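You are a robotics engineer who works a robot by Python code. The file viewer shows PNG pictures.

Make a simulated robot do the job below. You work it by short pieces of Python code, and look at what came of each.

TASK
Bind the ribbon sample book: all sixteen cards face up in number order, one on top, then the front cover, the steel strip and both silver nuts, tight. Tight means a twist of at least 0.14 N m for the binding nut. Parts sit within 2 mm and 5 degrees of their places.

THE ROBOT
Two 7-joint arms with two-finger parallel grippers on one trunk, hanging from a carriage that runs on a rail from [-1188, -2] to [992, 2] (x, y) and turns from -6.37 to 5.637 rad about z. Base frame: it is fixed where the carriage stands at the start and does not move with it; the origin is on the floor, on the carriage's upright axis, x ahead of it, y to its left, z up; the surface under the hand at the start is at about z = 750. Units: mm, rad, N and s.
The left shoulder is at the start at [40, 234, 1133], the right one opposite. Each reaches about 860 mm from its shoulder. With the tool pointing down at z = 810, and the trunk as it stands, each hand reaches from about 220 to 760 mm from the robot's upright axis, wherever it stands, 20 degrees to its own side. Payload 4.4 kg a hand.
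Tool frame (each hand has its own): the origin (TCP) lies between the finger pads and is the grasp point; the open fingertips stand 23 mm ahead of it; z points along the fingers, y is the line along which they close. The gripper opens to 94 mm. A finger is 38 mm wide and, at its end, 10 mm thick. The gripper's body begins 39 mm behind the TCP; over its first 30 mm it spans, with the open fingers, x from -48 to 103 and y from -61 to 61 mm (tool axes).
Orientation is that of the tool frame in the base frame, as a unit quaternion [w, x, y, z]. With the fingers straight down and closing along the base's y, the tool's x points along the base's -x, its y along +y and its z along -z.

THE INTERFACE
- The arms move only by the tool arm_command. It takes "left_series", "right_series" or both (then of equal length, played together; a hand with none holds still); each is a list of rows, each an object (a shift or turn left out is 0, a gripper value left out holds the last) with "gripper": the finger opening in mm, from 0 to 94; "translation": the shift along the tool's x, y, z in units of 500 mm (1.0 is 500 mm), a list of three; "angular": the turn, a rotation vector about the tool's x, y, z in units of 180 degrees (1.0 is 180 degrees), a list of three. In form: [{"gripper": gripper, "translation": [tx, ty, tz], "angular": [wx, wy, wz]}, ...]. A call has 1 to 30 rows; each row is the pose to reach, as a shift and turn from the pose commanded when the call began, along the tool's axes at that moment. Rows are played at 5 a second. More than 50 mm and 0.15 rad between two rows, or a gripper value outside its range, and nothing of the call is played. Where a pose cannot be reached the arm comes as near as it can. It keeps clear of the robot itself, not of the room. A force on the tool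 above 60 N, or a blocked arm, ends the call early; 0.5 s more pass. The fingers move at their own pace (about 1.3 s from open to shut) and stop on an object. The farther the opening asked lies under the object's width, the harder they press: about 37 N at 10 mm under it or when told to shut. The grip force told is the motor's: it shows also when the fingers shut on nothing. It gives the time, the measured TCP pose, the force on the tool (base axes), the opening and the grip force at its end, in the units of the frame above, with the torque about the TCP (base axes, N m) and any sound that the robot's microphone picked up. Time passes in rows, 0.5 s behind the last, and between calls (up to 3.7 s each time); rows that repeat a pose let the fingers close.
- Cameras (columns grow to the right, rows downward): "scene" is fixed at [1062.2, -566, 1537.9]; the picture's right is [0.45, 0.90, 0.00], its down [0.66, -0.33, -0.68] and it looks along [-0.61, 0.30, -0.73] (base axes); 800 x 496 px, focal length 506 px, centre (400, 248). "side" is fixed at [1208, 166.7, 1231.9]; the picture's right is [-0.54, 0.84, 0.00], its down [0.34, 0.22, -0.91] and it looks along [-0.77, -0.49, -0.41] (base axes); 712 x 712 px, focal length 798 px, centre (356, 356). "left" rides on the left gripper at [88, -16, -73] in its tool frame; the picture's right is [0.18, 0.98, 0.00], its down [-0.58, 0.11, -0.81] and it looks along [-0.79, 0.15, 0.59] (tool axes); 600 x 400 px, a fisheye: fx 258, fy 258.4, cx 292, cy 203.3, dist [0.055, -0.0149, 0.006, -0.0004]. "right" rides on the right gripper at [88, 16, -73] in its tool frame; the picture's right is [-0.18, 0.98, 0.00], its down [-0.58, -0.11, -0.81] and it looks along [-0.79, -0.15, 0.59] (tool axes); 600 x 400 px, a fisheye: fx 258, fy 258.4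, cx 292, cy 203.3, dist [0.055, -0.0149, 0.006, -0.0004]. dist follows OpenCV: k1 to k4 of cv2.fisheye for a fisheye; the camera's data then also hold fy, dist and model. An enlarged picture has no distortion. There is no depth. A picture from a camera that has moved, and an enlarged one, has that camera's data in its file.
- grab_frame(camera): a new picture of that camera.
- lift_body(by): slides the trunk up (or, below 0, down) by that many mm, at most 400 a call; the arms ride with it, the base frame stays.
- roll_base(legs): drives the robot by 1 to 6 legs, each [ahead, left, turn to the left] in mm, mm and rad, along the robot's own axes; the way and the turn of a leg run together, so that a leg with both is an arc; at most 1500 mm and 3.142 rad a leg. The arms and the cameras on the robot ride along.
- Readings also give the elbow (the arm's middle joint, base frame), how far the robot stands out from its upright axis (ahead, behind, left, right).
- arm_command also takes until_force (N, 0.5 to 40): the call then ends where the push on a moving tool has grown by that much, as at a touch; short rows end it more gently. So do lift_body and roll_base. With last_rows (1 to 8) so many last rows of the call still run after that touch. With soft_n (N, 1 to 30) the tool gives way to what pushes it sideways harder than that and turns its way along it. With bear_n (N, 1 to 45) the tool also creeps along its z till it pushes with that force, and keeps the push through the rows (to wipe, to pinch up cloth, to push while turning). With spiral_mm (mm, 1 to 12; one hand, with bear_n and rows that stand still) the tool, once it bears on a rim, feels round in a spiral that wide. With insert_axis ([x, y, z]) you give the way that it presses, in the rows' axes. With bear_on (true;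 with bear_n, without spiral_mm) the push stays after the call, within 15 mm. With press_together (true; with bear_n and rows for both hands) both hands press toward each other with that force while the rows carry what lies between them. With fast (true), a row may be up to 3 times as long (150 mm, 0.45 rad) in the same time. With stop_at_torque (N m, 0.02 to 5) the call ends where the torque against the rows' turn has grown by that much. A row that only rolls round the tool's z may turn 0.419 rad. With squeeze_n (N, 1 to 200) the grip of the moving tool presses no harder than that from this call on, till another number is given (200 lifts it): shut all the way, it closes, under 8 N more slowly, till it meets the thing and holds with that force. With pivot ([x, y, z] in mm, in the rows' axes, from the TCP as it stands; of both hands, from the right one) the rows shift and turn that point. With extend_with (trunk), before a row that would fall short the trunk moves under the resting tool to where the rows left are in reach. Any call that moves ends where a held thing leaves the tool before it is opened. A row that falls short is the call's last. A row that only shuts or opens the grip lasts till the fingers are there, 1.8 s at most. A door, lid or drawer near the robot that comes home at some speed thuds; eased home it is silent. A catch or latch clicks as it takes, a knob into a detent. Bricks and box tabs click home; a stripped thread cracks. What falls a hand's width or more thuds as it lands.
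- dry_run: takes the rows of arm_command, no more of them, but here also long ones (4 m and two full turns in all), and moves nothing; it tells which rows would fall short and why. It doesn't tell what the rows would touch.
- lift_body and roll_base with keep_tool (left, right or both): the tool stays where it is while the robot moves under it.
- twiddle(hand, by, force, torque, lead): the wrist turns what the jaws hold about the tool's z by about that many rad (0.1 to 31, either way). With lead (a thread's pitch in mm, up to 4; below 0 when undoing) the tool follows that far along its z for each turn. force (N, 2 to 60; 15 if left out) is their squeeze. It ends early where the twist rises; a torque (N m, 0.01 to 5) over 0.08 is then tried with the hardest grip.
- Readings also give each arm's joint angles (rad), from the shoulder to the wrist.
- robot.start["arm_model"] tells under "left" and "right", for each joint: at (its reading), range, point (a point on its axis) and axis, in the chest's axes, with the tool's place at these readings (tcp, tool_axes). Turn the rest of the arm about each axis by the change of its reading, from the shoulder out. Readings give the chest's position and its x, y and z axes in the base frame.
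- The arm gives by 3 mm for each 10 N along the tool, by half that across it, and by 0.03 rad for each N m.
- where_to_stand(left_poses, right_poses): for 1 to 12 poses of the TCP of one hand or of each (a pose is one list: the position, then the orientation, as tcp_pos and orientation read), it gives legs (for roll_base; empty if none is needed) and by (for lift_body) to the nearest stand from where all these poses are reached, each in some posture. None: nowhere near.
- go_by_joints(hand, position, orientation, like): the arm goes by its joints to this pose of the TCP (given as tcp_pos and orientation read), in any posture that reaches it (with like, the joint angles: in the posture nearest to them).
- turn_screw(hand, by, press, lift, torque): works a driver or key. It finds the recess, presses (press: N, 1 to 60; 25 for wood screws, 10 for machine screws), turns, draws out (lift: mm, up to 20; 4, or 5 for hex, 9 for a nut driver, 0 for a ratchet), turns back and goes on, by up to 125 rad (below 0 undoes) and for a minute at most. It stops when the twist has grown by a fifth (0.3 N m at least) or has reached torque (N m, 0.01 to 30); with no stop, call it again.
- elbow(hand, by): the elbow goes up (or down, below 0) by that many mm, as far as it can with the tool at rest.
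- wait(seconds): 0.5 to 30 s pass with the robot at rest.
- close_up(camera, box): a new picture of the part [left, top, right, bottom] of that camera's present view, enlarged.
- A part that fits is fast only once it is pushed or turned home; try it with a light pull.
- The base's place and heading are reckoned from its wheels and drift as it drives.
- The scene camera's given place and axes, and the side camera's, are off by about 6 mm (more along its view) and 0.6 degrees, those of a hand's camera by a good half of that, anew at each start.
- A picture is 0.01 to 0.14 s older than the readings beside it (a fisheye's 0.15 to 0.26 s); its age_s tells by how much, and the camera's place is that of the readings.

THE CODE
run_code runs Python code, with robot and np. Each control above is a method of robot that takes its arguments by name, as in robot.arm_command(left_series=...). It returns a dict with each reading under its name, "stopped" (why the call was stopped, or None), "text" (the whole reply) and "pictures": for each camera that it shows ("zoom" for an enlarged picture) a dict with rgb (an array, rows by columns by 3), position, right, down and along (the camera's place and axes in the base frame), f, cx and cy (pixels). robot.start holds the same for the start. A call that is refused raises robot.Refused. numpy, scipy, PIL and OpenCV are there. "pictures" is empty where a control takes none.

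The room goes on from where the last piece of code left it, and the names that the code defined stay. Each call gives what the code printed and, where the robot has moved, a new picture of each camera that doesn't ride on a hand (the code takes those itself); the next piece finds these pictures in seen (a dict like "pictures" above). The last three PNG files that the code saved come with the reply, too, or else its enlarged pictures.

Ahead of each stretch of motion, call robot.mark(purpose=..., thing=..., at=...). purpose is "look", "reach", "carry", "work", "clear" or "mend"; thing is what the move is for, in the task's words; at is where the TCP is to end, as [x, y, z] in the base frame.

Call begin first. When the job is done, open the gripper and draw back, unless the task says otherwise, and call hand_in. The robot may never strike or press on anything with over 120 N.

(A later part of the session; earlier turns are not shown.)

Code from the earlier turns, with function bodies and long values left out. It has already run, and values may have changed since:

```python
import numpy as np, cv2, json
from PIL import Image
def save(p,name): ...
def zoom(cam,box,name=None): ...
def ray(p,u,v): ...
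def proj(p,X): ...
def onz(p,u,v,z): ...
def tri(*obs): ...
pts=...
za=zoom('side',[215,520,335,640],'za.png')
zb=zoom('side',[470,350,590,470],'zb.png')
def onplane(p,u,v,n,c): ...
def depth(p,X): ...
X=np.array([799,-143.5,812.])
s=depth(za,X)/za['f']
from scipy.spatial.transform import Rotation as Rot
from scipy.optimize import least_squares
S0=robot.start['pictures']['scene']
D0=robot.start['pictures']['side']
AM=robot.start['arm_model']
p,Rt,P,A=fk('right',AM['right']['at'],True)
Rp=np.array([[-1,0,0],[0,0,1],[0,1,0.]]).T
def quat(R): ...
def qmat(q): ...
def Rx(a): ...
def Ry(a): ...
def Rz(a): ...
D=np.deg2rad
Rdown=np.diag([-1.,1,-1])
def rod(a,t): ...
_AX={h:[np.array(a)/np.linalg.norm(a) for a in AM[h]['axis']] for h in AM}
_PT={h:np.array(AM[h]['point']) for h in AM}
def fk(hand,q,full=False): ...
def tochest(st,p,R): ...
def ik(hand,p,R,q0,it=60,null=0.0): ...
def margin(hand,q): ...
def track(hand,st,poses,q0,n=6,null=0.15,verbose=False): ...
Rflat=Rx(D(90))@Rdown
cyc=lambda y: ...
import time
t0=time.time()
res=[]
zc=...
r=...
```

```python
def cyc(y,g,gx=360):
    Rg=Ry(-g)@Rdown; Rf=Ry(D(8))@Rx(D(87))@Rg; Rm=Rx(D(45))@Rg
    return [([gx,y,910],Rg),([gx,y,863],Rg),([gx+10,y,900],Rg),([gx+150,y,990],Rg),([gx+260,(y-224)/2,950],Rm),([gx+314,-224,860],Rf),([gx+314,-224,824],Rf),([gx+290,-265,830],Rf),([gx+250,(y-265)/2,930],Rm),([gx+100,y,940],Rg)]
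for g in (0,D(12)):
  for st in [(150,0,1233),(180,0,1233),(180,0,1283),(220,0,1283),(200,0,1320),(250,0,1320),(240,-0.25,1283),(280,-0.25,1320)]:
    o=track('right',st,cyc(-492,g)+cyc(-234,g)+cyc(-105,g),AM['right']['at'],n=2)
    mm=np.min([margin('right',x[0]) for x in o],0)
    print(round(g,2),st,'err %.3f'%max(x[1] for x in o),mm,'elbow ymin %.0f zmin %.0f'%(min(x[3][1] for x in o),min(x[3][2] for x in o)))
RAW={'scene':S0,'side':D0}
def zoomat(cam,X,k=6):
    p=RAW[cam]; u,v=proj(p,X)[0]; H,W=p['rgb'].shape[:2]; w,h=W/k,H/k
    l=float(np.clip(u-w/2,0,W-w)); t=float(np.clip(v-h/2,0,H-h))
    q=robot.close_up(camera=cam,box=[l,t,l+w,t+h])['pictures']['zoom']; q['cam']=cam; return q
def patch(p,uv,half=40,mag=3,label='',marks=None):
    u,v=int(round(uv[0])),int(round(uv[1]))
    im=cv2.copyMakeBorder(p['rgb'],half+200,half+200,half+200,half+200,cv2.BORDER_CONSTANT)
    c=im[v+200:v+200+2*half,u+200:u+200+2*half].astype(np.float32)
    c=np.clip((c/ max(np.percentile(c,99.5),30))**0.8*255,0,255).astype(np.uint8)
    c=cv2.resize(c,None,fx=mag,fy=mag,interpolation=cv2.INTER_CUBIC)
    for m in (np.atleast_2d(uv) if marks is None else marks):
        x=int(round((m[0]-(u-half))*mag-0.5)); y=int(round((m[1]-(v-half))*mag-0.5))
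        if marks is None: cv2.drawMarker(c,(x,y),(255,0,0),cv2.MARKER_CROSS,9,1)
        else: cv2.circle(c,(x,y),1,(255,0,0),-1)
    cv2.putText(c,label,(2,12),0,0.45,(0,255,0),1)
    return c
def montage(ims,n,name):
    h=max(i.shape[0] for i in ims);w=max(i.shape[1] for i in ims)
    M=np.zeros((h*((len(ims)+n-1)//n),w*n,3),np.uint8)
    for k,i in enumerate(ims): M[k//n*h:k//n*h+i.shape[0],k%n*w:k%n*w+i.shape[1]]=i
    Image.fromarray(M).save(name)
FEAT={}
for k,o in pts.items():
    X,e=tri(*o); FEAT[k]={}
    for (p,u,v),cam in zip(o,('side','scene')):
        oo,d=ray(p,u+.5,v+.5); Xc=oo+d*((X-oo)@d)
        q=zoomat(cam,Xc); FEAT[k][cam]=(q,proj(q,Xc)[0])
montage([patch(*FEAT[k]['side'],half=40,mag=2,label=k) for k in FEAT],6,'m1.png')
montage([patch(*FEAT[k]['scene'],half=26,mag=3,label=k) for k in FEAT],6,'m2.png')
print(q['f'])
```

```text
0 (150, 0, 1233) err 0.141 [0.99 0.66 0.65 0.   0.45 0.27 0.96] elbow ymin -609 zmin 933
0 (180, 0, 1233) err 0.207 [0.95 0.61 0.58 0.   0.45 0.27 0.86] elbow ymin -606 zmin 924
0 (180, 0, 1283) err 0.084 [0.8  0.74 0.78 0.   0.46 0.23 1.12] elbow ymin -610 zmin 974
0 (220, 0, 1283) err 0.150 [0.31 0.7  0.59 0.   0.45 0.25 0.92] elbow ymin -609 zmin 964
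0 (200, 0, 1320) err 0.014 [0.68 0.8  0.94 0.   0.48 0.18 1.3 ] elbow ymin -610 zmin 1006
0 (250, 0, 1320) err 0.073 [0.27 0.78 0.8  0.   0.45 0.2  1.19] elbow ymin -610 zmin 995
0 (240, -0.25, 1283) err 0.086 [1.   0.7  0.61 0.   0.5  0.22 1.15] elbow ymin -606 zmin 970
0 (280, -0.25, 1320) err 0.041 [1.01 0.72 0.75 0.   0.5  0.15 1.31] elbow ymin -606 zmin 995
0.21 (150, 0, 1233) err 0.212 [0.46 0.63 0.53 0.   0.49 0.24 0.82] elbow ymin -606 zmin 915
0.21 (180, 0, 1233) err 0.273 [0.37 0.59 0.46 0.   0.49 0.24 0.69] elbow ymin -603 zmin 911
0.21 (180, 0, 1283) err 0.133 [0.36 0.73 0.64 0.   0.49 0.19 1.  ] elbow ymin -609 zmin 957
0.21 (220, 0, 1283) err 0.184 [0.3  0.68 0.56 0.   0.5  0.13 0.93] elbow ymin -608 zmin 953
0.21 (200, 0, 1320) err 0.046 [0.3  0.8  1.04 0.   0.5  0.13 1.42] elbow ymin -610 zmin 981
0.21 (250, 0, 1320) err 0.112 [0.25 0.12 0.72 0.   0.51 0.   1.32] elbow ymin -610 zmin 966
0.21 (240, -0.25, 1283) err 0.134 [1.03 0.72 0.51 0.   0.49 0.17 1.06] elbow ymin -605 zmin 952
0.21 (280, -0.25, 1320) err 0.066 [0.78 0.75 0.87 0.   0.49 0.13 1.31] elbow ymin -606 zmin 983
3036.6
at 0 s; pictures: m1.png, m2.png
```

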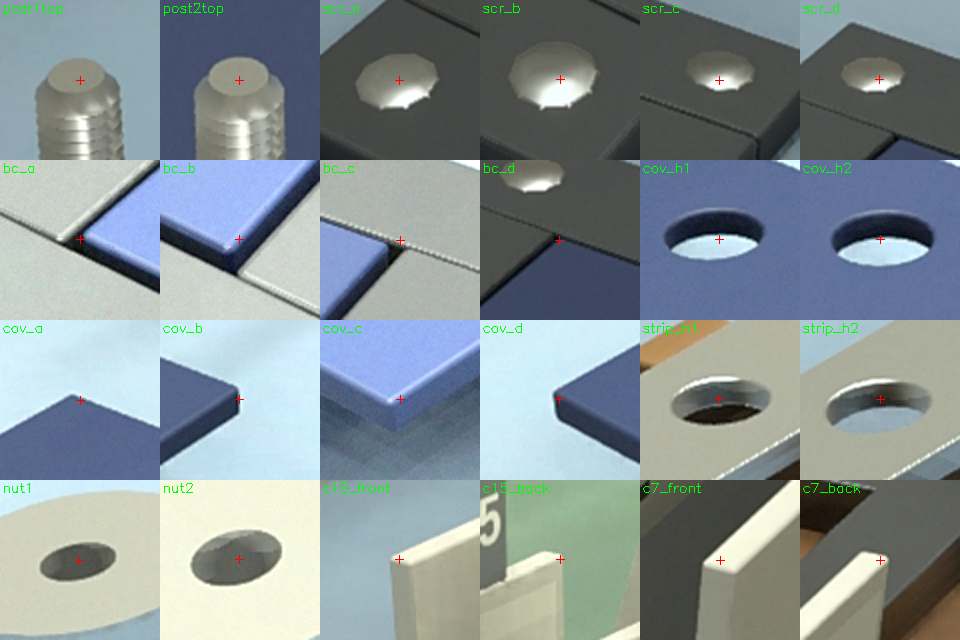

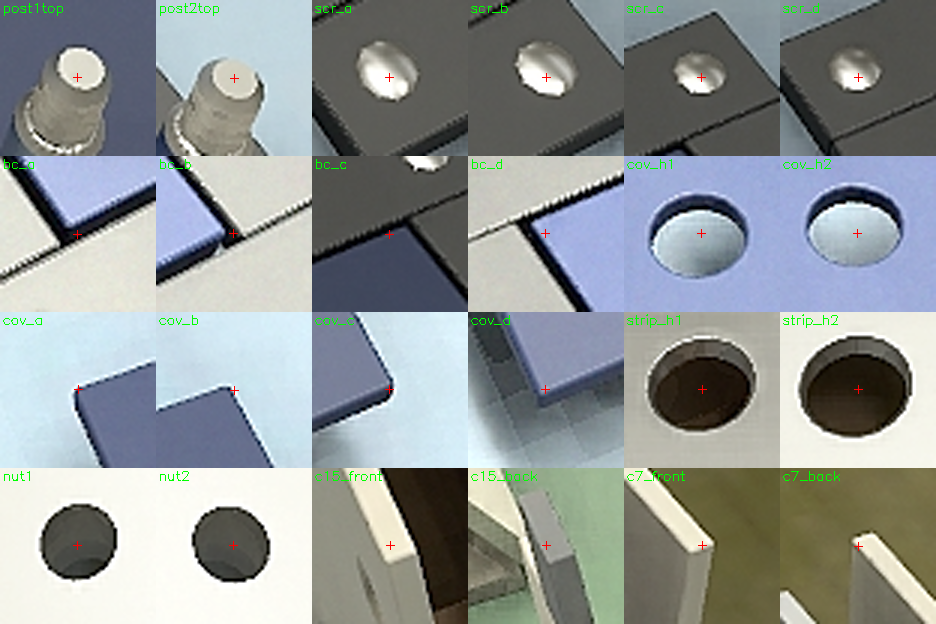

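```python
c1=[(76,75),(239,75),(397,81),(553,75),(720,71),(872,75),(85,234),(229,250),(388,243),(557,235),(714,234),(883,239),(74,394),(240,387),(391,401),(553,393),(720,400),(878,405),(78,561),(236,558),(402,562),(553,554),(720,569),(876,554)]
c2=[(81,69),(236,78),(387,70),(546,68),(700,73),(855,70),(69,227),(226,235),(411,226),(533,221),(698,235),(855,225),(74,390),(230,387),(394,385),(538,394),(701,384),(855,386),(78,542),(231,544),(400,557),None,(701,546),(865,535)]
def unclick(uv,c,half,mag):
    T=2*half*mag
    return np.round(uv)-half+(np.array([c[0]%T,c[1]%T])+0.5)/mag
OBS=[]
for k,a,b in zip(FEAT,c1,c2):
    if b is None: continue
    OBS.append((k,FEAT[k]['side'][0],unclick(FEAT[k]['side'][1],a,40,2)))
    OBS.append((k,FEAT[k]['scene'][0],unclick(FEAT[k]['scene'][1],b,26,3)))
CAL={'scene':np.zeros(6),'side':np.zeros(6)}
def fix(p,cam=None,cal=None):
    c=(cal or CAL)[cam or p['cam']]; R=Rot.from_rotvec(c[3:]).as_matrix(); q=dict(p)
    q['position']=p['position']+c[:3]
    a=p['along']/np.linalg.norm(p['along']); r=p['right']-a*(a@p['right']); r/=np.linalg.norm(r)
    q['along']=R@a;q['right']=R@r;q['down']=R@np.cross(a,r)
    return q
LEVEL=[['post1top','post2top'],['scr_a','scr_b','scr_c','scr_d'],['bc_a','bc_b','bc_c','bc_d'],['cov_a','cov_b','cov_c','cov_d','cov_h1','cov_h2'],['c15_front','c7_front','c7_back'],['nut1','nut2'],['strip_h1','strip_h2']]
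def bundle(OBS,extra=None,nx=0,x0e=None):
    names=list(dict.fromkeys(o[0] for o in OBS))
    X0=np.array([tri(*[(fix(p),*uv) for n,p,uv in OBS if n==k])[0] for k in names])
    def f(x):
        cal={'scene':x[:6],'side':x[6:12]}; X=dict(zip(names,x[12+nx:].reshape(-1,3))); r=[]
        for n,p,uv in OBS: r+=list((proj(fix(p,cal=cal),X[n])[0]-uv)/0.9)
        for c in cal.values(): r+=list(c[:3]/4)+list(c[3:]/0.007)
        for g in LEVEL:
            z=np.array([X[n][2] for n in g]); r+=list((z-z.mean())/0.2)
        if extra: r+=list(extra(X,cal,x[12:12+nx]))
        return np.array(r)
    x0=np.r_[CAL['scene'],CAL['side'],np.zeros(nx) if x0e is None else x0e,X0.ravel()]
    s=least_squares(f,x0,x_scale='jac',loss='soft_l1')
    CAL['scene']=s.x[:6];CAL['side']=s.x[6:12]
    return dict(zip(names,s.x[12+nx:].reshape(-1,3))),s
X,s=bundle(OBS)
print(CAL['scene'][:3],CAL['scene'][3:]*57.3,CAL['side'][:3],CAL['side'][3:]*57.3)
for i,k in enumerate(X): print(k,X[k],s.fun[4*i:4*i+4])
for st in [(220,0,1350),(250,0,1380),(280,0,1380),(280,0,1410),(300,-0.25,1370),(340,-0.25,1400),(380,-0.5,1380),(850,-1.57,1280)]:
    g=0
    o=track('right',st,cyc(-492,g)+cyc(-234,g)+cyc(-105,g),AM['right']['at'],n=2)
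    mm=np.min([margin('right',x[0]) for x in o],0)
    print(st,'err %.3f'%max(x[1] for x in o),mm,'elbow ymin %.0f zmin %.0f'%(min(x[3][1] for x in o),min(x[3][2] for x in o)))
```

```text
[0.5 0.8 2.3] [ 0.08  0.02 -0.1 ] [-0.5 -0.8 -2.3] [ 0.04 -0.14  0.06]
post1top [ 801.86 -204.51  824.08] [-0.08 -0.01  0.07 -0.17]
post2top [ 801.68 -141.1   824.12] [ 0.02  0.06 -0.08  0.01]
scr_a [ 824.64 -235.22  756.96] [ 0.21  0.16 -0.33  0.34]
scr_b [ 824.38 -110.54  756.9 ] [ 0.22 -0.07 -0.12  0.63]
scr_c [ 580.93 -110.94  756.82] [-0.   -0.3   0.3   0.16]
scr_d [ 581.26 -235.7   756.82] [-0.06 -0.23  0.25 -0.  ]
bc_a [ 816.54 -226.93  757.41] [-0.16 -0.06  0.18 -0.31]
bc_b [ 816.38 -118.54  757.35] [-0.36 -0.06  0.48 -1.17]
bc_c [ 589.44 -118.81  757.51] [-0.02  0.32 -0.29 -0.23]
bc_d [ 589.47 -227.66  757.55] [ 0.24  0.26 -0.46  0.33]
cov_h1 [ 584.57 -378.02  771.26] [ 0.07 -0.08  0.01  0.16]
cov_h2 [ 588.4  -314.71  771.25] [ 0.14 -0.2   0.04  0.36]
cov_a [ 568.54 -399.5   771.18] [-0.36 -0.15  0.31 -0.55]
cov_b [ 575.16 -291.28  771.28] [-0.21  0.33 -0.07 -0.62]
cov_c [ 801.83 -304.82  771.37] [-0.13  0.66 -0.49 -0.57]
cov_d [ 795.49 -413.12  771.22] [ 0.3  -0.42  0.19  0.8 ]
strip_h1 [ 602.42 -450.43  771.54] [ 0.07 -0.07  0.    0.14]
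strip_h2 [ 665.72 -450.28  771.54] [-0.1   0.08 -0.01 -0.18]
nut1 [ 747.99 -496.18  764.52] [-0.06  0.06 -0.02 -0.11]
nut2 [ 832.48 -327.42  764.52] [ 0.18 -0.15  0.06  0.4 ]
c15_front [ 504.87 -490.19  866.71] [-0.06  0.08 -0.   -0.12]
c7_front [ 504.17 -104.07  866.66] [ 0.08 -0.35  0.13  0.38]
c7_back [ 276.96 -104.45  866.75] [ 0.04  0.23 -0.18 -0.03]
(220, 0, 1350) err 0.000 [0.61 0.77 1.12 0.05 0.52 0.21 1.43] elbow ymin -610 zmin 1029
(250, 0, 1380) err 0.000 [0.53 0.75 1.22 0.12 0.56 0.2  1.54] elbow ymin -610 zmin 1053
(280, 0, 1380) err 0.000 [0.58 0.8  1.05 0.05 0.51 0.19 1.47] elbow ymin -610 zmin 1046
(280, 0, 1410) err 0.000 [0.47 0.72 1.13 0.13 0.55 0.14 1.67] elbow ymin -610 zmin 1076
(300, -0.25, 1370) err 0.000 [0.95 0.66 1.   0.09 0.56 0.2  1.5 ] elbow ymin -602 zmin 1040
(340, -0.25, 1400) err 0.000 [0.8  0.67 1.1  0.1  0.59 0.15 1.64] elbow ymin -602 zmin 1064
(380, -0.5, 1380) err 0.000 [0.83 0.58 0.82 0.09 0.59 0.19 1.55] elbow ymin -559 zmin 1046
(850, -1.57, 1280) err 0.313 [1.63 0.65 0.63 0.   0.6  0.15 1.66] elbow ymin -315 zmin 1049
at 0 s; pictures: none, as the robot has not moved
```

```python
ORDER=[15,11,5,9,10,1,13,2,3,4,6,8,12,16,14,7]
def ortho(p,O,U,V,nu,nv,res):
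    gu,gv=np.meshgrid((np.arange(nu)-(nu-1)/2)*res,(np.arange(nv)-(nv-1)/2)*res)
    P=np.array(O,float)+gu[...,None]*np.array(U,float)+gv[...,None]*np.array(V,float)
    uv=proj(p,P.reshape(-1,3)).reshape(nv,nu,2).astype(np.float32)-0.5
    return cv2.remap(p['rgb'],uv[...,0],uv[...,1],cv2.INTER_CUBIC)
def nice(c,label='',cross=True):
    c=c.astype(np.float32); c=np.clip((c/max(np.percentile(c,99.5),30))**0.8*255,0,255).astype(np.uint8)
    h,w=c.shape[:2]
    if cross: cv2.drawMarker(c,(w//2,h//2),(255,0,0),cv2.MARKER_CROSS,11,1)
    cv2.putText(c,label,(2,12),0,0.45,(0,255,0),1); return c
CZ={}
ims=[];ims2=[]
for i,n in enumerate(ORDER):
    y=-490.19+i*(386.12/15); x=504.87-0.7*i/15
    for nm,P in(('f',[x,y,866.7]),('b',[x-227.2,y-0.4,866.7])):
        for cam in('scene','side'):
            CZ[n,nm,cam]=(zoomat(cam,P),np.array(P))
for cam,name in(('scene','m1.png'),('side','m2.png')):
    ims=[]
    for nm in 'fb':
        for n in ORDER:
            q,P=CZ[n,nm,cam]
            ims.append(nice(ortho(fix(q),P,[0,1,0],[1,0,0],121,161,0.1),'%d%s'%(n,nm)))
    montage(ims,8,name)
```

```text
at 0 s; pictures: m1.png, m2.png
```

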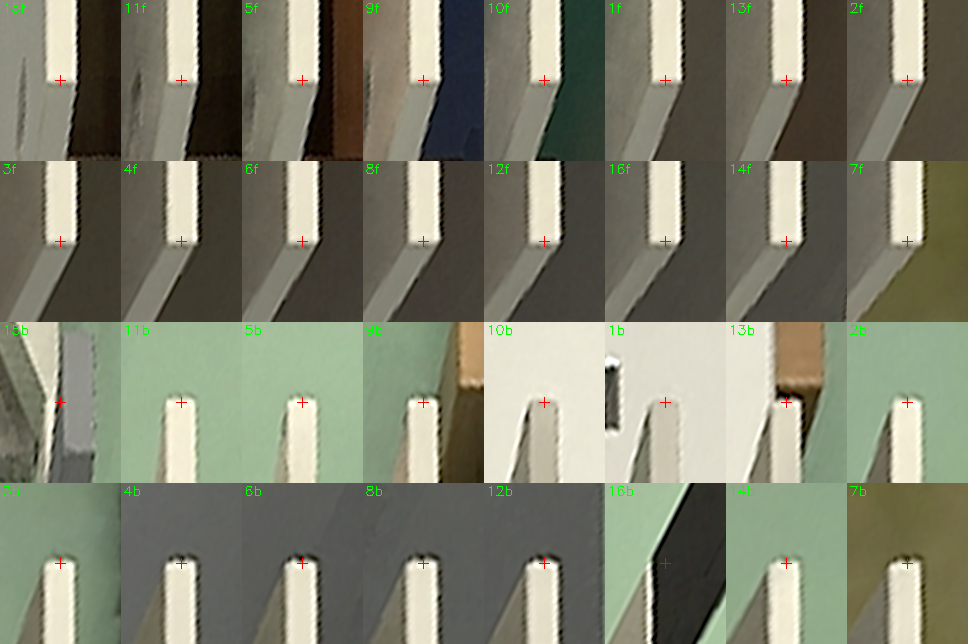

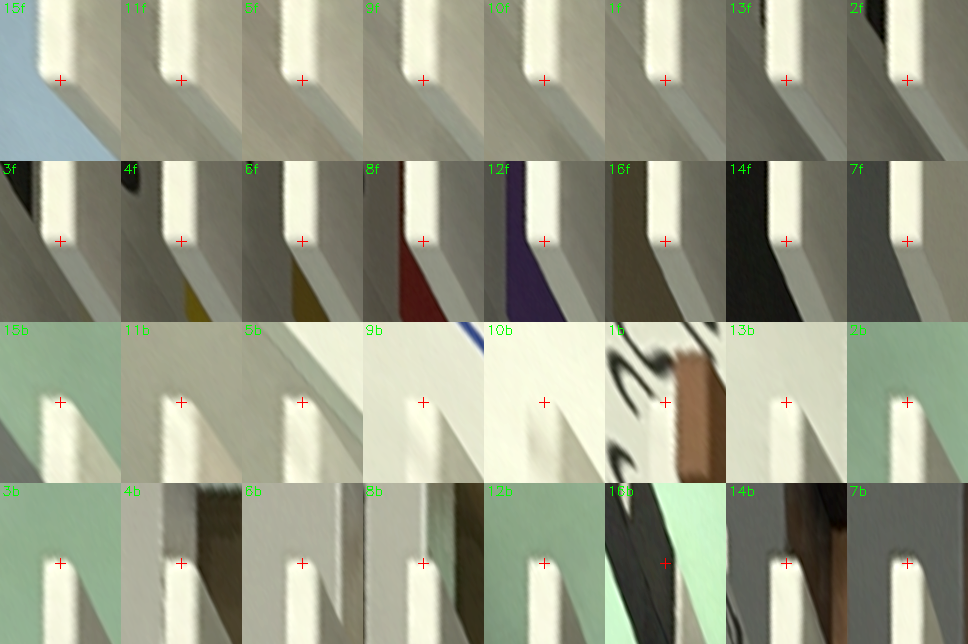

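```python
def pose(r,h): return np.array(r[h+'_tcp_pos'],float),qmat(r[h+'_orientation'])
def fingerlines(w):
    L=[]
    for s in(-1,1):
        y0,y1=s*w/2,s*(w/2+10)
        c=[[19,y0,23],[19,y1,23],[-19,y1,23],[-19,y0,23]]
        for i in range(4): L.append((c[i],c[(i+1)%4])); L.append((c[i],[c[i][0],c[i][1],-5]))
    return np.array(L,float)
def overlay(p,lines,col=(255,0,0),gain=True):
    im=p['rgb'].astype(np.float32)
    im=np.clip((im/np.percentile(im,99.5))**0.6*255,0,255).astype(np.uint8).copy()
    for a,b in lines:
        uv=proj(p,np.linspace(a,b,9))-0.5
        for q in uv: cv2.circle(im,(int(round(q[0])),int(round(q[1]))),1,col,-1)
    return im
GZ={}
for h in('left','right'):
    p,R=pose(robot.start,h)
    for cam in('scene','side'):
        GZ[h,cam]=zoomat(cam,p+R@[0,0,-15],k=6 if cam=='scene' else 4.5)
im=[overlay(fix(GZ[h,'scene']),fingerlines(94)@pose(robot.start,h)[1].T+pose(robot.start,h)[0]) for h in('left','right')]
montage(im,1,'m1.png')
im=[overlay(fix(GZ[h,'side']),fingerlines(94)@pose(robot.start,h)[1].T+pose(robot.start,h)[0]) for h in('left','right')]
montage(im,2,'m2.png')
HR=robot.close_up(camera='right',box=[130,40,430,240])['pictures']['zoom']; save(HR,'hr.png'); print({k:v for k,v in HR.items() if k!='rgb'})
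```

```text
{'position': array([ 251.5, -361.5, 1072.1]), 'right': array([ 0.18,  0.98, -0.  ]), 'down': array([ 0.58, -0.11,  0.81]), 'along': array([ 0.79, -0.15, -0.59]), 'f': 402.9, 'cx': 330.2, 'cy': 433.6, 'age_s': 0.178}
at 0 s; pictures: m1.png, m2.png, hr.png
```

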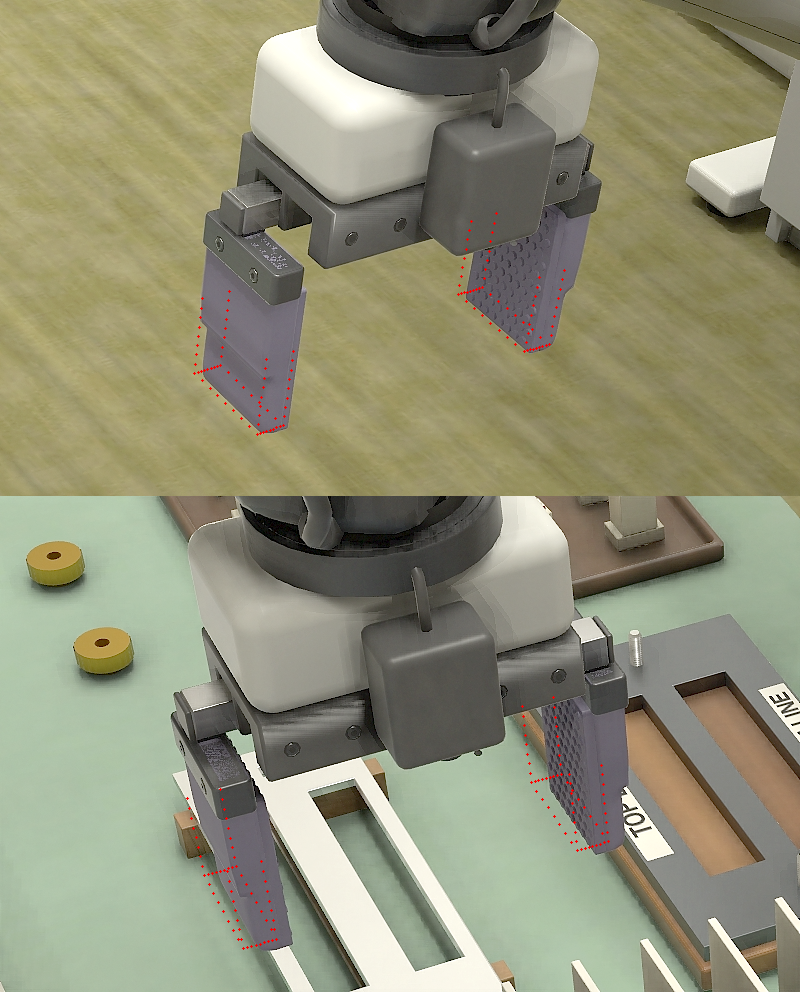

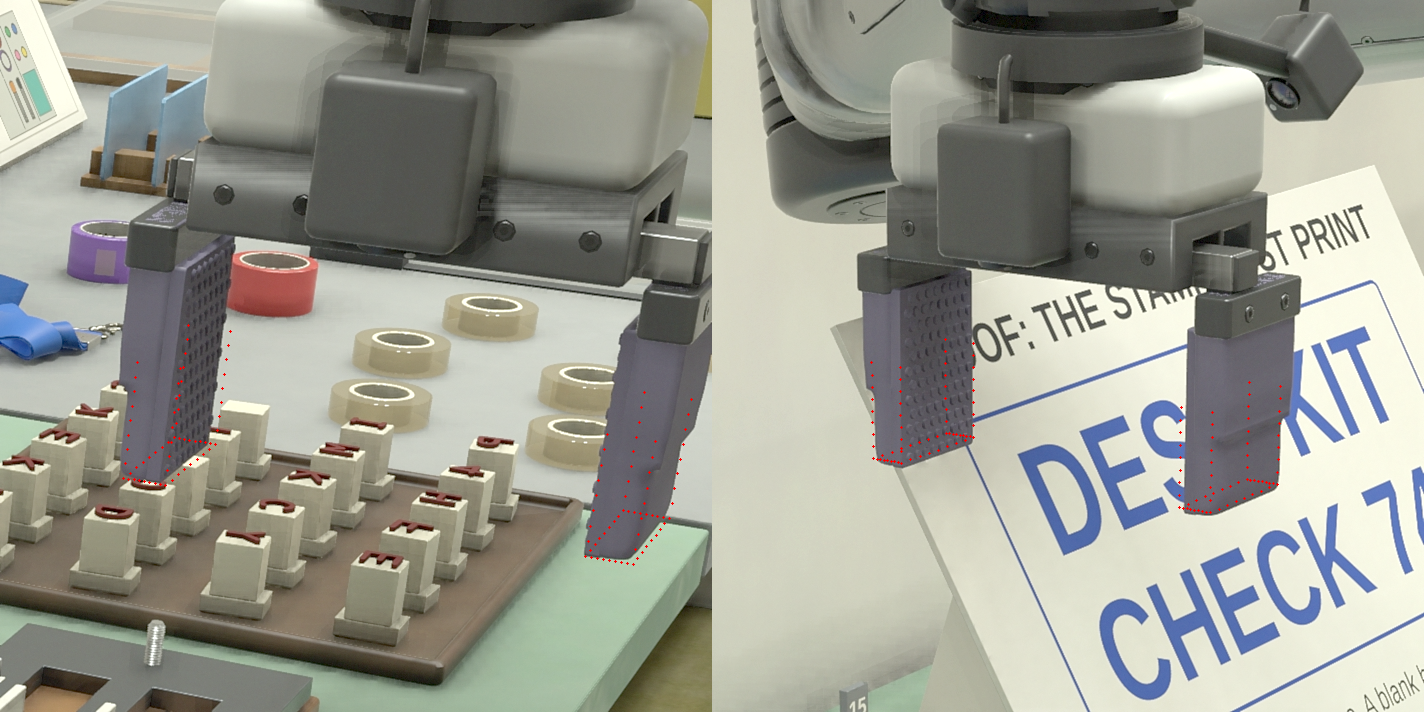

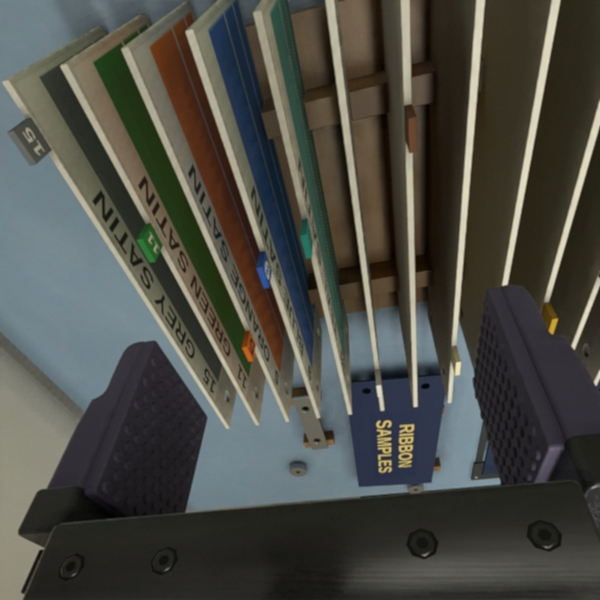

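```python
# gripper geometry g: xs,y1,y2,zs,xf,yf(from pad),zf,xt,yt
G0=np.array([-19,21,39,-50,10,14,-34,-17,5.])
def gpt(name,g,w):
    t,s=name[:-1],(1 if name[-1]=='+' else -1)
    return np.array({'s1':[g[0],s*g[1],g[3]],'s2':[g[0],s*g[2],g[3]],'fa':[-g[4],s*(w/2+g[5]),g[6]],'fb':[g[4],s*(w/2+g[5]),g[6]],'t':[g[7],s*(w/2+g[8]),23]}[t])
GOBS=[]  # (reading id, point name, picture, uv, sigma)
READ={'L0':(*pose(robot.start,'left'),94,0),'R0':(*pose(robot.start,'right'),94,0)}   # pos,R,width,epoch
def addg(rid,p,d,off=(0,0)):
    for n,uv in d.items(): GOBS.append((rid,n,p,np.array(uv,float)-off+0.5,2.0 if n[0]=='t' else 1.0))
addg('L0',GZ['left','scene'],{'s2-':(351,238),'s1-':(401,224),'s2+':(562,177),'fb-':(219,244),'fa-':(253,275),'t-':(276,431),'t+':(537,351)})
addg('R0',GZ['right','scene'],{'s2-':(292,749),'s1-':(353,732),'s2+':(558,676),'fb-':(181,746),'fa-':(203,786),'t-':(274,948),'t+':(607,852)},(0,496))
addg('L0',GZ['left','side'],{'s2-':(224,194),'s1+':(504,229),'s2+':(590,240),'t-':(145,481),'t+':(610,558)})
addg('R0',GZ['right','side'],{'s2-':(908,228),'s1+':(1091,249),'s2+':(1147,257),'fa+':(1249,313),'fb+':(1285,301),'t-':(888,464),'t+':(1200,513)},(712,0))
def extra(X,cal,e):
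    g=G0+e[:9]; r=list(e[:9]/10); ids=list(READ)
    for i in range(len(ids)): d=e[9+6*i:15+6*i]; r+=list(d[:3]/0.5)+list(d[3:]/0.003)
    for rid,n,p,uv,sg in GOBS:
        i=ids.index(rid); d=e[9+6*i:15+6*i]; P,R,w,ep=READ[rid]
        Xw=P+d[:3]+Rot.from_rotvec(d[3:]).as_matrix()@R@gpt(n,g,w)
        r+=list((proj(fix(p,cal=cal),Xw)[0]-uv)/sg)
    return r
X,s=bundle(OBS,extra,9+6*len(READ))
print(CAL['scene'][:3],CAL['scene'][3:]*57.3,CAL['side'][:3],CAL['side'][3:]*57.3)
print(G0+s.x[12:21],s.x[21:33]); print(s.fun[-2*len(GOBS):])
for i,k in enumerate(X): print(k,X[k],s.fun[4*i:4*i+4])
print('nut base/table:')
q=zoomat('side',X['nut2']); q2=zoomat('side',[640,-450,765]);q3=zoomat('side',[770,-305,762])
montage([overlay(fix(a),[]) for a in(q,q2)],2,'m1.png'); ZN,ZS,ZR=q,q2,q3; Image.fromarray(overlay(fix(q3),[])).save('m2.png')
```

```text
[ 1.78 -5.06  7.23] [ 0.05  0.   -0.2 ] [ 3.32 -0.55 -0.83] [ 0.01 -0.13 -0.03]
[-26.57  21.38  39.24 -48.39  10.13  15.1  -32.78 -18.     5.35] [-0.26 -0.23  0.41  0.   -0.   -0.    0.18  0.31 -0.51 -0.    0.    0.  ]
[ 0.49  0.42 -0.64  0.2   0.05  0.15 -0.17 -0.52  0.49  0.25 -1.02  0.03  1.61 -1.38 -0.46 -0.04  0.43 -0.   -0.47  0.06  0.08  0.91 -0.32 -0.55  0.84 -0.21
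  0.19 -1.08  0.37  0.24 -0.04  0.16  0.53 -0.03 -1.36 -0.26 -1.31 -0.05 -0.13 -0.94 -0.11  0.44 -0.03 -0.7  -0.04  0.32  0.03 -0.24  1.26  0.56 -0.43  1.1 ]
post1top [ 801.67 -207.03  822.43] [-0.06 -0.01  0.06 -0.12]
post2top [ 801.61 -143.07  822.46] [ 0.04  0.03 -0.07  0.07]
scr_a [ 824.6  -238.07  754.76] [ 0.17  0.19 -0.35  0.24]
scr_b [ 824.57 -112.3   754.7 ] [ 0.19 -0.08 -0.09  0.56]
scr_c [ 579.07 -112.37  754.62] [ 0.01 -0.34  0.31  0.21]
scr_d [ 579.15 -238.21  754.64] [-0.04 -0.2   0.2   0.03]
bc_a [ 816.44 -229.69  755.22] [-0.2  -0.03  0.18 -0.4 ]
bc_b [ 816.49 -120.36  755.16] [-0.38 -0.07  0.52 -1.25]
bc_c [ 587.64 -120.32  755.32] [-0.01  0.29 -0.27 -0.18]
bc_d [ 587.44 -230.1   755.37] [ 0.26  0.29 -0.52  0.36]
cov_h1 [ 582.24 -381.75  769.25] [ 0.09 -0.05 -0.03  0.18]
cov_h2 [ 586.22 -317.89  769.23] [ 0.14 -0.22  0.05  0.38]
cov_a [ 566.03 -403.4   769.18] [-0.33 -0.09  0.26 -0.52]
cov_b [ 572.92 -294.23  769.26] [-0.21  0.3  -0.05 -0.59]
cov_c [ 801.48 -308.23  769.33] [-0.17  0.61 -0.43 -0.66]
cov_d [ 794.89 -417.48  769.21] [ 0.28 -0.41  0.19  0.73]
strip_h1 [ 600.12 -454.82  769.57] [ 0.08 -0.06 -0.01  0.16]
strip_h2 [ 663.96 -454.76  769.57] [-0.1   0.07  0.   -0.19]
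nut1 [ 746.83 -501.22  762.46] [-0.04  0.15 -0.08 -0.12]
nut2 [ 832.36 -331.07  762.42] [ 0.11 -0.17  0.11  0.28]
c15_front [ 501.62 -494.75  865.52] [ 0.07  0.24 -0.14  0.02]
c7_front [ 501.67 -105.27  865.4 ] [ 0.09 -0.56  0.24  0.51]
c7_back [ 272.57 -105.31  865.5 ] [ 0.04  0.13 -0.13  0.03]
nut base/table:
at 0 s; pictures: m1.png, m2.png
```

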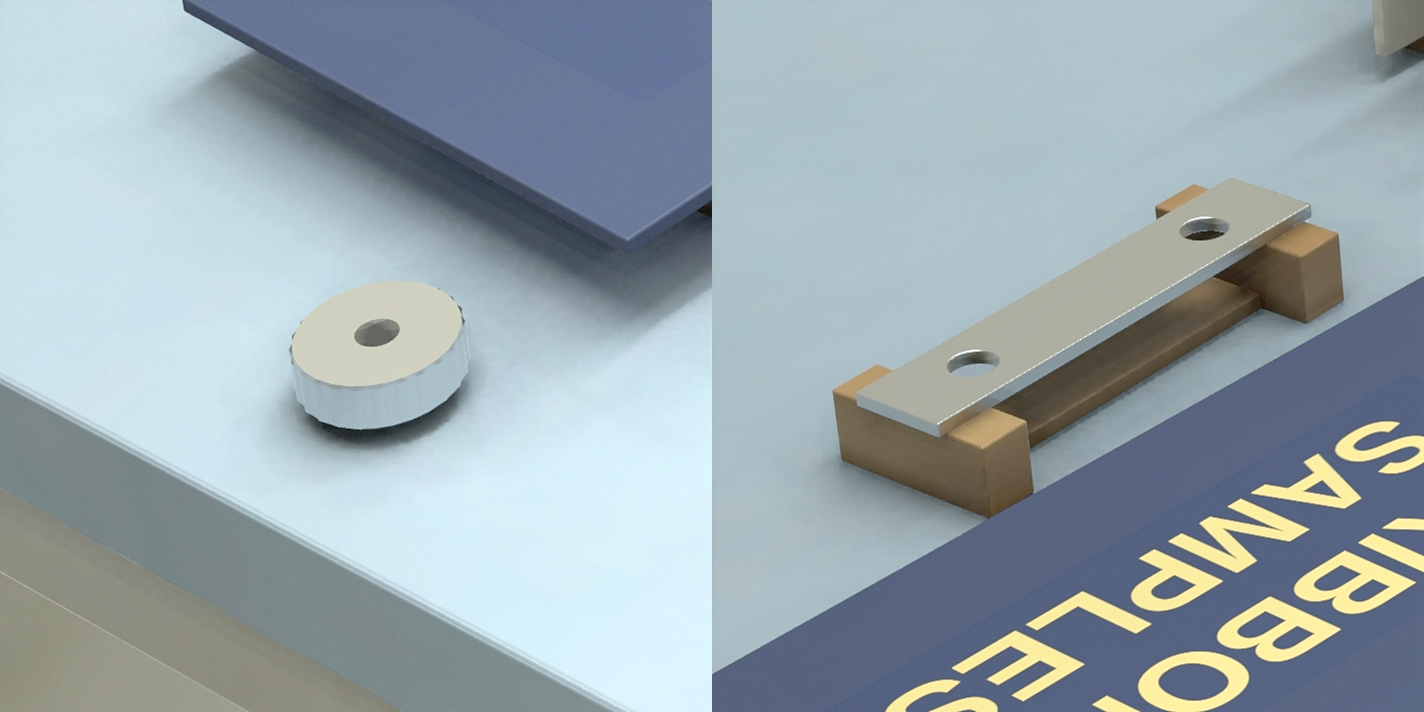

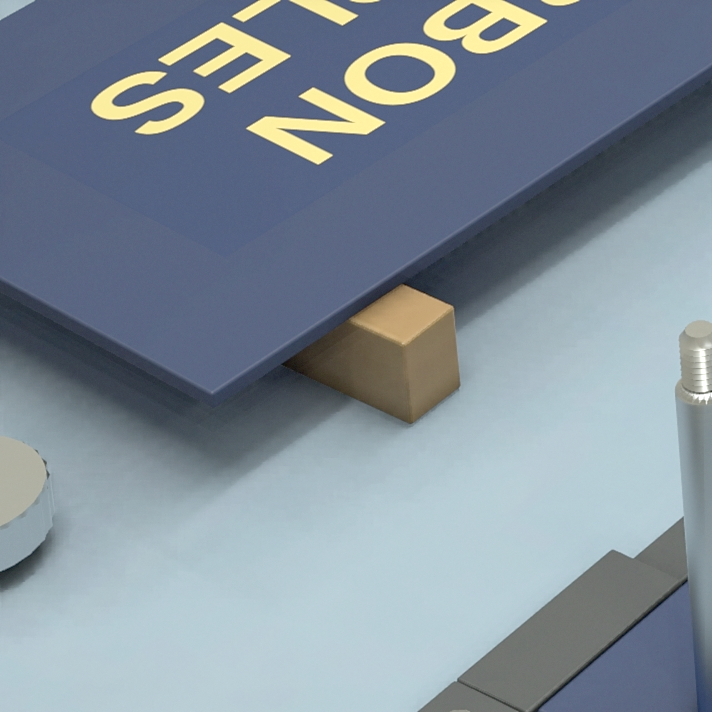

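```python
def show(r,h='right'):
    print('t',r.get('clock'),'stop',r['stopped'],'| tcp',r[h+'_tcp_pos'],r[h+'_orientation'],'F',r[h+'_wrist_force'],'T',r[h+'_wrist_torque'],'w',r[h+'_gripper_width'],r[h+'_gripper_force'],'elbow',r[h+'_elbow'],'q',r[h+'_joint angles'],'chest',r.get('chest position'))
    known=('left_','right_','clock','trunk travel','robot x','stands out','chest')
    ex=[l for l in r['text'].split('\n') if not l.startswith(known)]
    if ex: print('   >>',ex)
robot.mark(purpose='reach',thing='card 16',at=[362,-157,905])
r=robot.lift_body(by=252,keep_tool='right'); show(r)
if not r['stopped']:
    r=robot.roll_base(legs=[[290,0,0]],keep_tool='right'); show(r); print(r['text'])
LAST=r
```

```text
t 4.5 stop None | tcp [341.4, -378.8, 999.2] [0.0, 0.0, 1.0, -0.001] F [-0.3, 0.4, 0.0] T [0.03, -0.05, 0.04] w 94.0 0.0 elbow [79.3, -567.0, 1214.0] q [0.068, 1.133, -0.511, 2.112, 0.972, -1.461, 0.705] chest [0.5, 0.5, 1385.1]
t 8.6 stop None | tcp [334.4, -378.0, 998.1] [0.0, -0.002, 1.0, -0.001] F [0.5, 0.1, 0.6] T [0.01, 0.01, -0.02] w 94.0 0.2 elbow [242.6, -609.9, 1372.5] q [-0.496, 1.62, -0.614, 2.48, 0.576, -0.949, 1.251] chest [175.4, 0.6, 1385.4]
   >> ['cut short: leg 1']
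clock: 8.6
left_tcp_pos: [556.2, -13.9, 1245.2]
left_orientation: [0.0, -0.001, 1.0, 0.0]
left_wrist_force: [-0.5, 0.2, 0.1]
left_wrist_torque: [-0.02, -0.02, -0.07]
left_gripper_width: 93.6
left_gripper_force: 0.0
left_joint angles: [1.237, 0.206, -1.164, 2.04, 1.41, -2.009, 1.731]
left_elbow: [571.9, 285.5, 1272.9]
right_tcp_pos: [334.4, -378.0, 998.1]
right_orientation: [0.0, -0.002, 1.0, -0.001]
right_wrist_force: [0.5, 0.1, 0.6]
right_wrist_torque: [0.01, 0.01, -0.02]
right_gripper_width: 94.0
right_gripper_force: 0.2
right_joint angles: [-0.496, 1.62, -0.614, 2.48, 0.576, -0.949, 1.251]
right_elbow: [242.6, -609.9, 1372.5]
trunk travel left (down, up): [-522.0, 248.0]
robot x, y, heading: [176.2, 0.9, 0.007]
stands out: [466.0, 94.0, 357.0, 681.0]
chest position: [175.4, 0.6, 1385.4]
chest axes: [[1.0, 0.0029, -0.0002], [-0.0029, 1.0, 0.0], [0.0002, 0.0, 1.0]]
cut short: leg 1
at 9 s; pictures: scene, side
```

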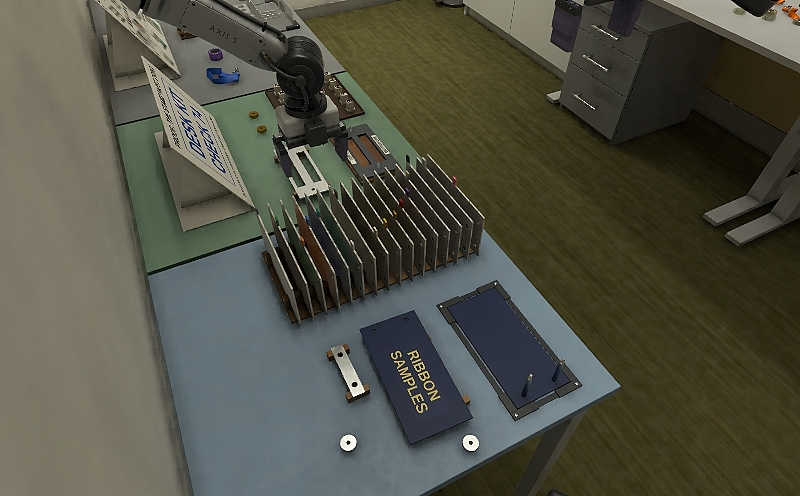

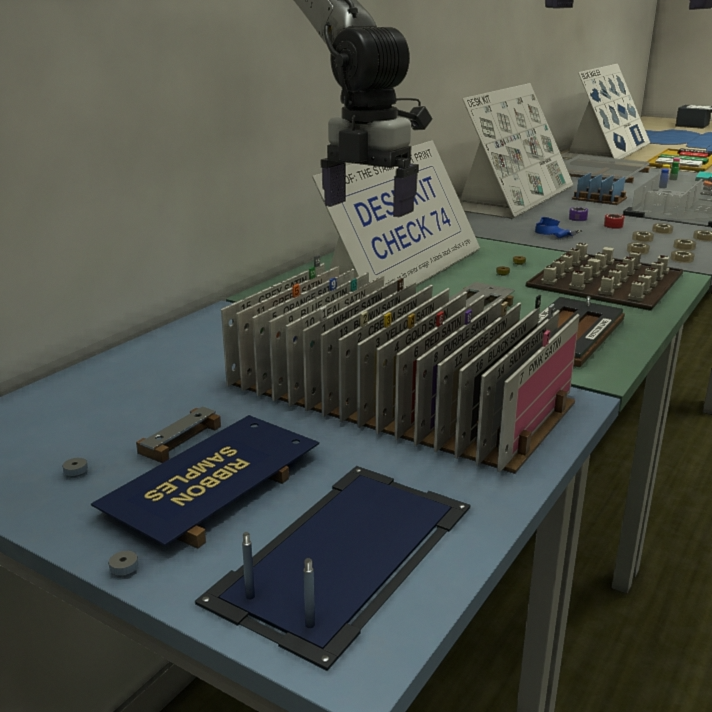

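```python
from scipy.interpolate import BSpline
CMD={'right':list(pose(LAST,'right')),'left':list(pose(LAST,'left'))}
GR={'right':94.,'left':94.}
def rv(R): return Rot.from_matrix(R).as_rotvec()
def rm(v): return Rot.from_rotvec(v).as_matrix()
def curve(wps,n=400,deg=2):
    """wps: (pos,R,grip,speed cap 0..1) control points of a clamped B-spline; rotations blended cumulatively"""
    m=len(wps); k=min(deg,m-1)
    kn=np.r_[np.zeros(k),np.linspace(0,1,m-k+1),np.ones(k)]
    B=BSpline(kn,np.eye(m),k)(np.linspace(0,1,n))
    P=B@np.array([w[0] for w in wps],float); G=B@np.array([w[2] for w in wps],float); V=B@np.array([w[3] for w in wps],float)
    C=np.cumsum(B[:,::-1],1)[:,::-1]; Rs=Rot.from_matrix(np.repeat(wps[0][1][None],n,0))
    for i in range(1,m): Rs=Rot.from_rotvec(C[:,i:i+1]*rv(wps[i][1]@wps[i-1][1].T))*Rs
    return P,Rs,G,V
def plan(h,wps,deg=2,vmax=46,wmax=0.14,acc=0.3,gmax=14,start=None,v0=1.0):
    st=start or (CMD[h][0],CMD[h][1],GR[h])
    W=[(st[0],st[1],st[2],v0)]
    for w in wps:
        w=list(w)+[None]*(4-len(w))
        W.append((np.array(w[0],float),W[-1][1] if w[1] is None else w[1],W[-1][2] if w[2] is None else w[2],1.0 if w[3] is None else w[3]))
    P,Rs,G,V=curve(W,deg=deg)
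    ds=np.maximum.reduce([np.linalg.norm(np.diff(P,axis=0),axis=1)/vmax,(Rs[1:]*Rs[:-1].inv()).magnitude()/wmax,np.abs(np.diff(G))/gmax,np.full(len(P)-1,1e-6)])
    v=V.copy(); v[0]=v[-1]=0.03
    for i in range(1,len(v)): v[i]=min(v[i],np.sqrt(v[i-1]**2+2*acc*ds[i-1]))
    for i in range(len(v)-2,-1,-1): v[i]=min(v[i],np.sqrt(v[i+1]**2+2*acc*ds[i]))
    T=np.r_[0,np.cumsum(ds/((v[1:]+v[:-1])/2))]; N=int(np.ceil(T[-1])); out=[]
    for t in np.arange(1,N+1)*T[-1]/N:
        f=np.interp(t,T,np.arange(len(T))); i=min(int(f),len(T)-2); a=f-i
        out.append((P[i]*(1-a)+P[i+1]*a,(Rot.from_rotvec(a*(Rs[i+1]*Rs[i].inv()).as_rotvec())*Rs[i]).as_matrix(),G[i]*(1-a)+G[i+1]*a))
    return out
def torows(h,path,base=None):
    p0,R0=base or CMD[h]
    return [{'gripper':float(np.clip(round(g,2),0,94)),'translation':(R0.T@(p-p0)/500).tolist(),'angular':(rv(R0.T@R)/np.pi).tolist()} for p,R,g in path]
LOG=[]
def play(h,path,quiet=False,**kw):
    global LAST
    for k in range(0,len(path),30):
        part=path[k:k+30]
        r=robot.arm_command(**{h+'_series':torows(h,part)},**kw); LAST=r
        p,R=pose(r,h)
        if r['stopped']:
            CMD[h]=[p,R]; show(r,h); return r
        CMD[h]=[part[-1][0].copy(),part[-1][1].copy()]; GR[h]=part[-1][2]
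        LOG.append((h,CMD[h][0],CMD[h][1],p,R,r))
        if not quiet: show(r,h); print('   rows',len(part),'meas-cmd',p-CMD[h][0],rv(R@CMD[h][1].T)*1000)
    return r
def dry(h,path):
    return robot.dry_run(**{h+'_series':torows(h,path[:30])})['text']
CARDY={n:-494.8+i*389.5/15 for i,n in enumerate(ORDER)}
path=plan('right',[([345,-330,950],Rdown,60),([362,CARDY[16],918],Rdown,15)])
print(len(path),dry('right',path))
robot.mark(purpose='reach',thing='card 16',at=[362,CARDY[16],918])
r=play('right',path)
if not r['stopped']:
    r=robot.roll_base(legs=[[110,0,0]],keep_tool='right'); show(r); LAST=r; print(r['chest axes'],r['robot x, y, heading'])
    CMD['right']=list(pose(r,'right'))
```

```text
9 every row is in reach
t 11.1 stop None | tcp [364.0, -158.0, 919.8] [0.0, -0.002, 1.0, 0.002] F [-1.0, -0.2, 0.2] T [0.0, -0.04, 0.0] w 20.1 0.0 elbow [193.1, -436.6, 1069.9] q [-0.14, 0.634, -0.88, 2.304, 0.272, -1.7, 1.045] chest [175.6, 0.6, 1385.4]
   >> ["right joints allow a turn about the tool's z of: [2.618, -5.236]"]
   rows 9 meas-cmd [ 2.   -0.77  1.8 ] [4. 0. 4.]
t 13.9 stop None | tcp [357.5, -157.5, 921.3] [0.0, -0.002, 1.0, 0.002] F [0.8, -0.4, -0.9] T [-0.01, -0.01, 0.01] w 15.2 0.0 elbow [226.6, -457.3, 1095.8] q [-0.375, 0.707, -1.014, 2.405, 0.007, -1.616, 1.157] chest [280.4, 0.5, 1384.5]
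[[1.0, 0.0029, -0.0004], [-0.0029, 1.0, 0.0001], [0.0004, -0.0001, 1.0]] [282.4, 1.3, 0.004]
at 14 s; pictures: scene, side
```

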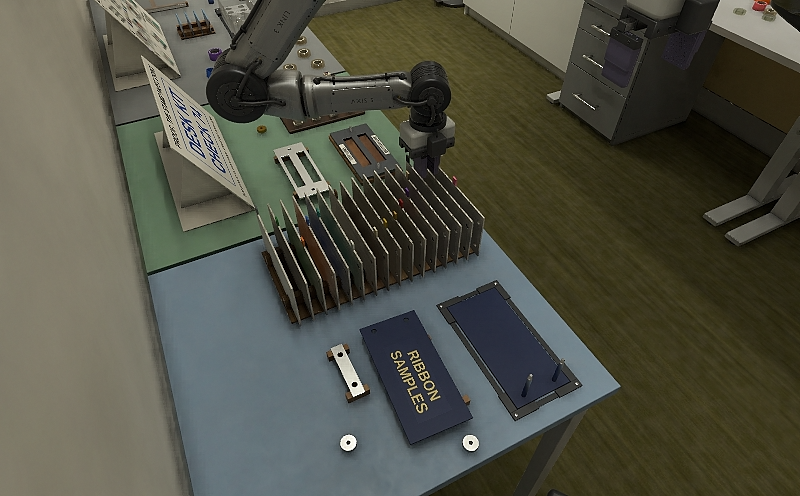

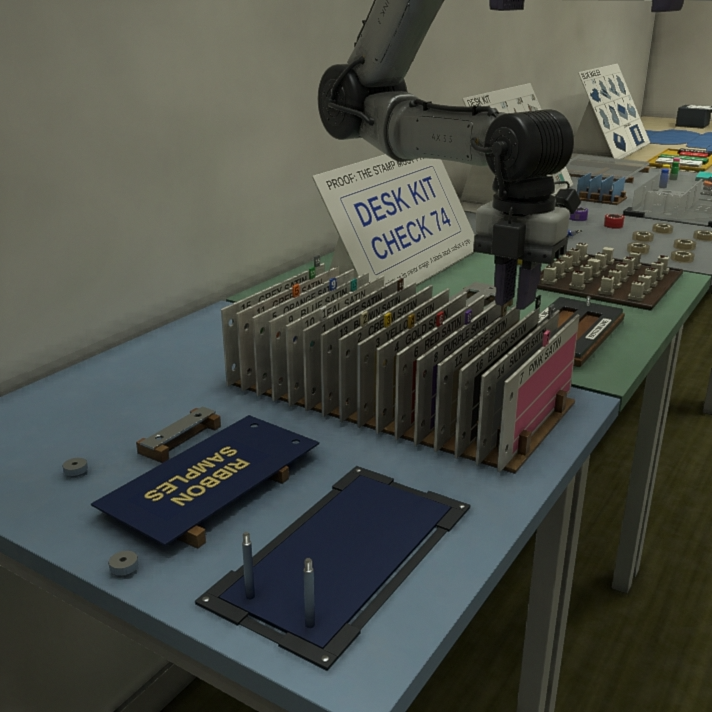

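```python
GG=G0+s.x[12:21]
NAMES=['s2-','s1-','s1+','s2+','fa-','fb-','fa+','fb+','t-','t+']
def gshots(r,h,names=NAMES,T=None):
    P,R=pose(r,h); w=r[h+'_gripper_width']; out={}
    for cam in('scene','side'):
        q=zoomat(cam,P+R@[0,0,-15],k=6); out[cam]=q
    ims=[]
    for cam,q in out.items():
        im=overlay(fix(q),[])
        for n in names:
            u,v=proj(fix(q),P+R@gpt(n,GG,w))[0]-0.5
            cv2.circle(im,(int(round(u)),int(round(v))),1,(255,0,0),-1)
        ims.append(im)
    montage(ims,2,'m1.png'); return out
GZ1=gshots(LAST,'right'); R1=LAST
H1=robot.close_up(camera='right',box=[170,20,410,260])['pictures']['zoom']
Image.fromarray(overlay(H1,[([272,y,865.5],[502,y,865.5]) for y in CARDY.values()]+[tuple(l) for l in fingerlines(15.2)@pose(LAST,'right')[1].T+pose(LAST,'right')[0]])).save('m2.png')
```

```text
at 14 s; pictures: m1.png, m2.png
```

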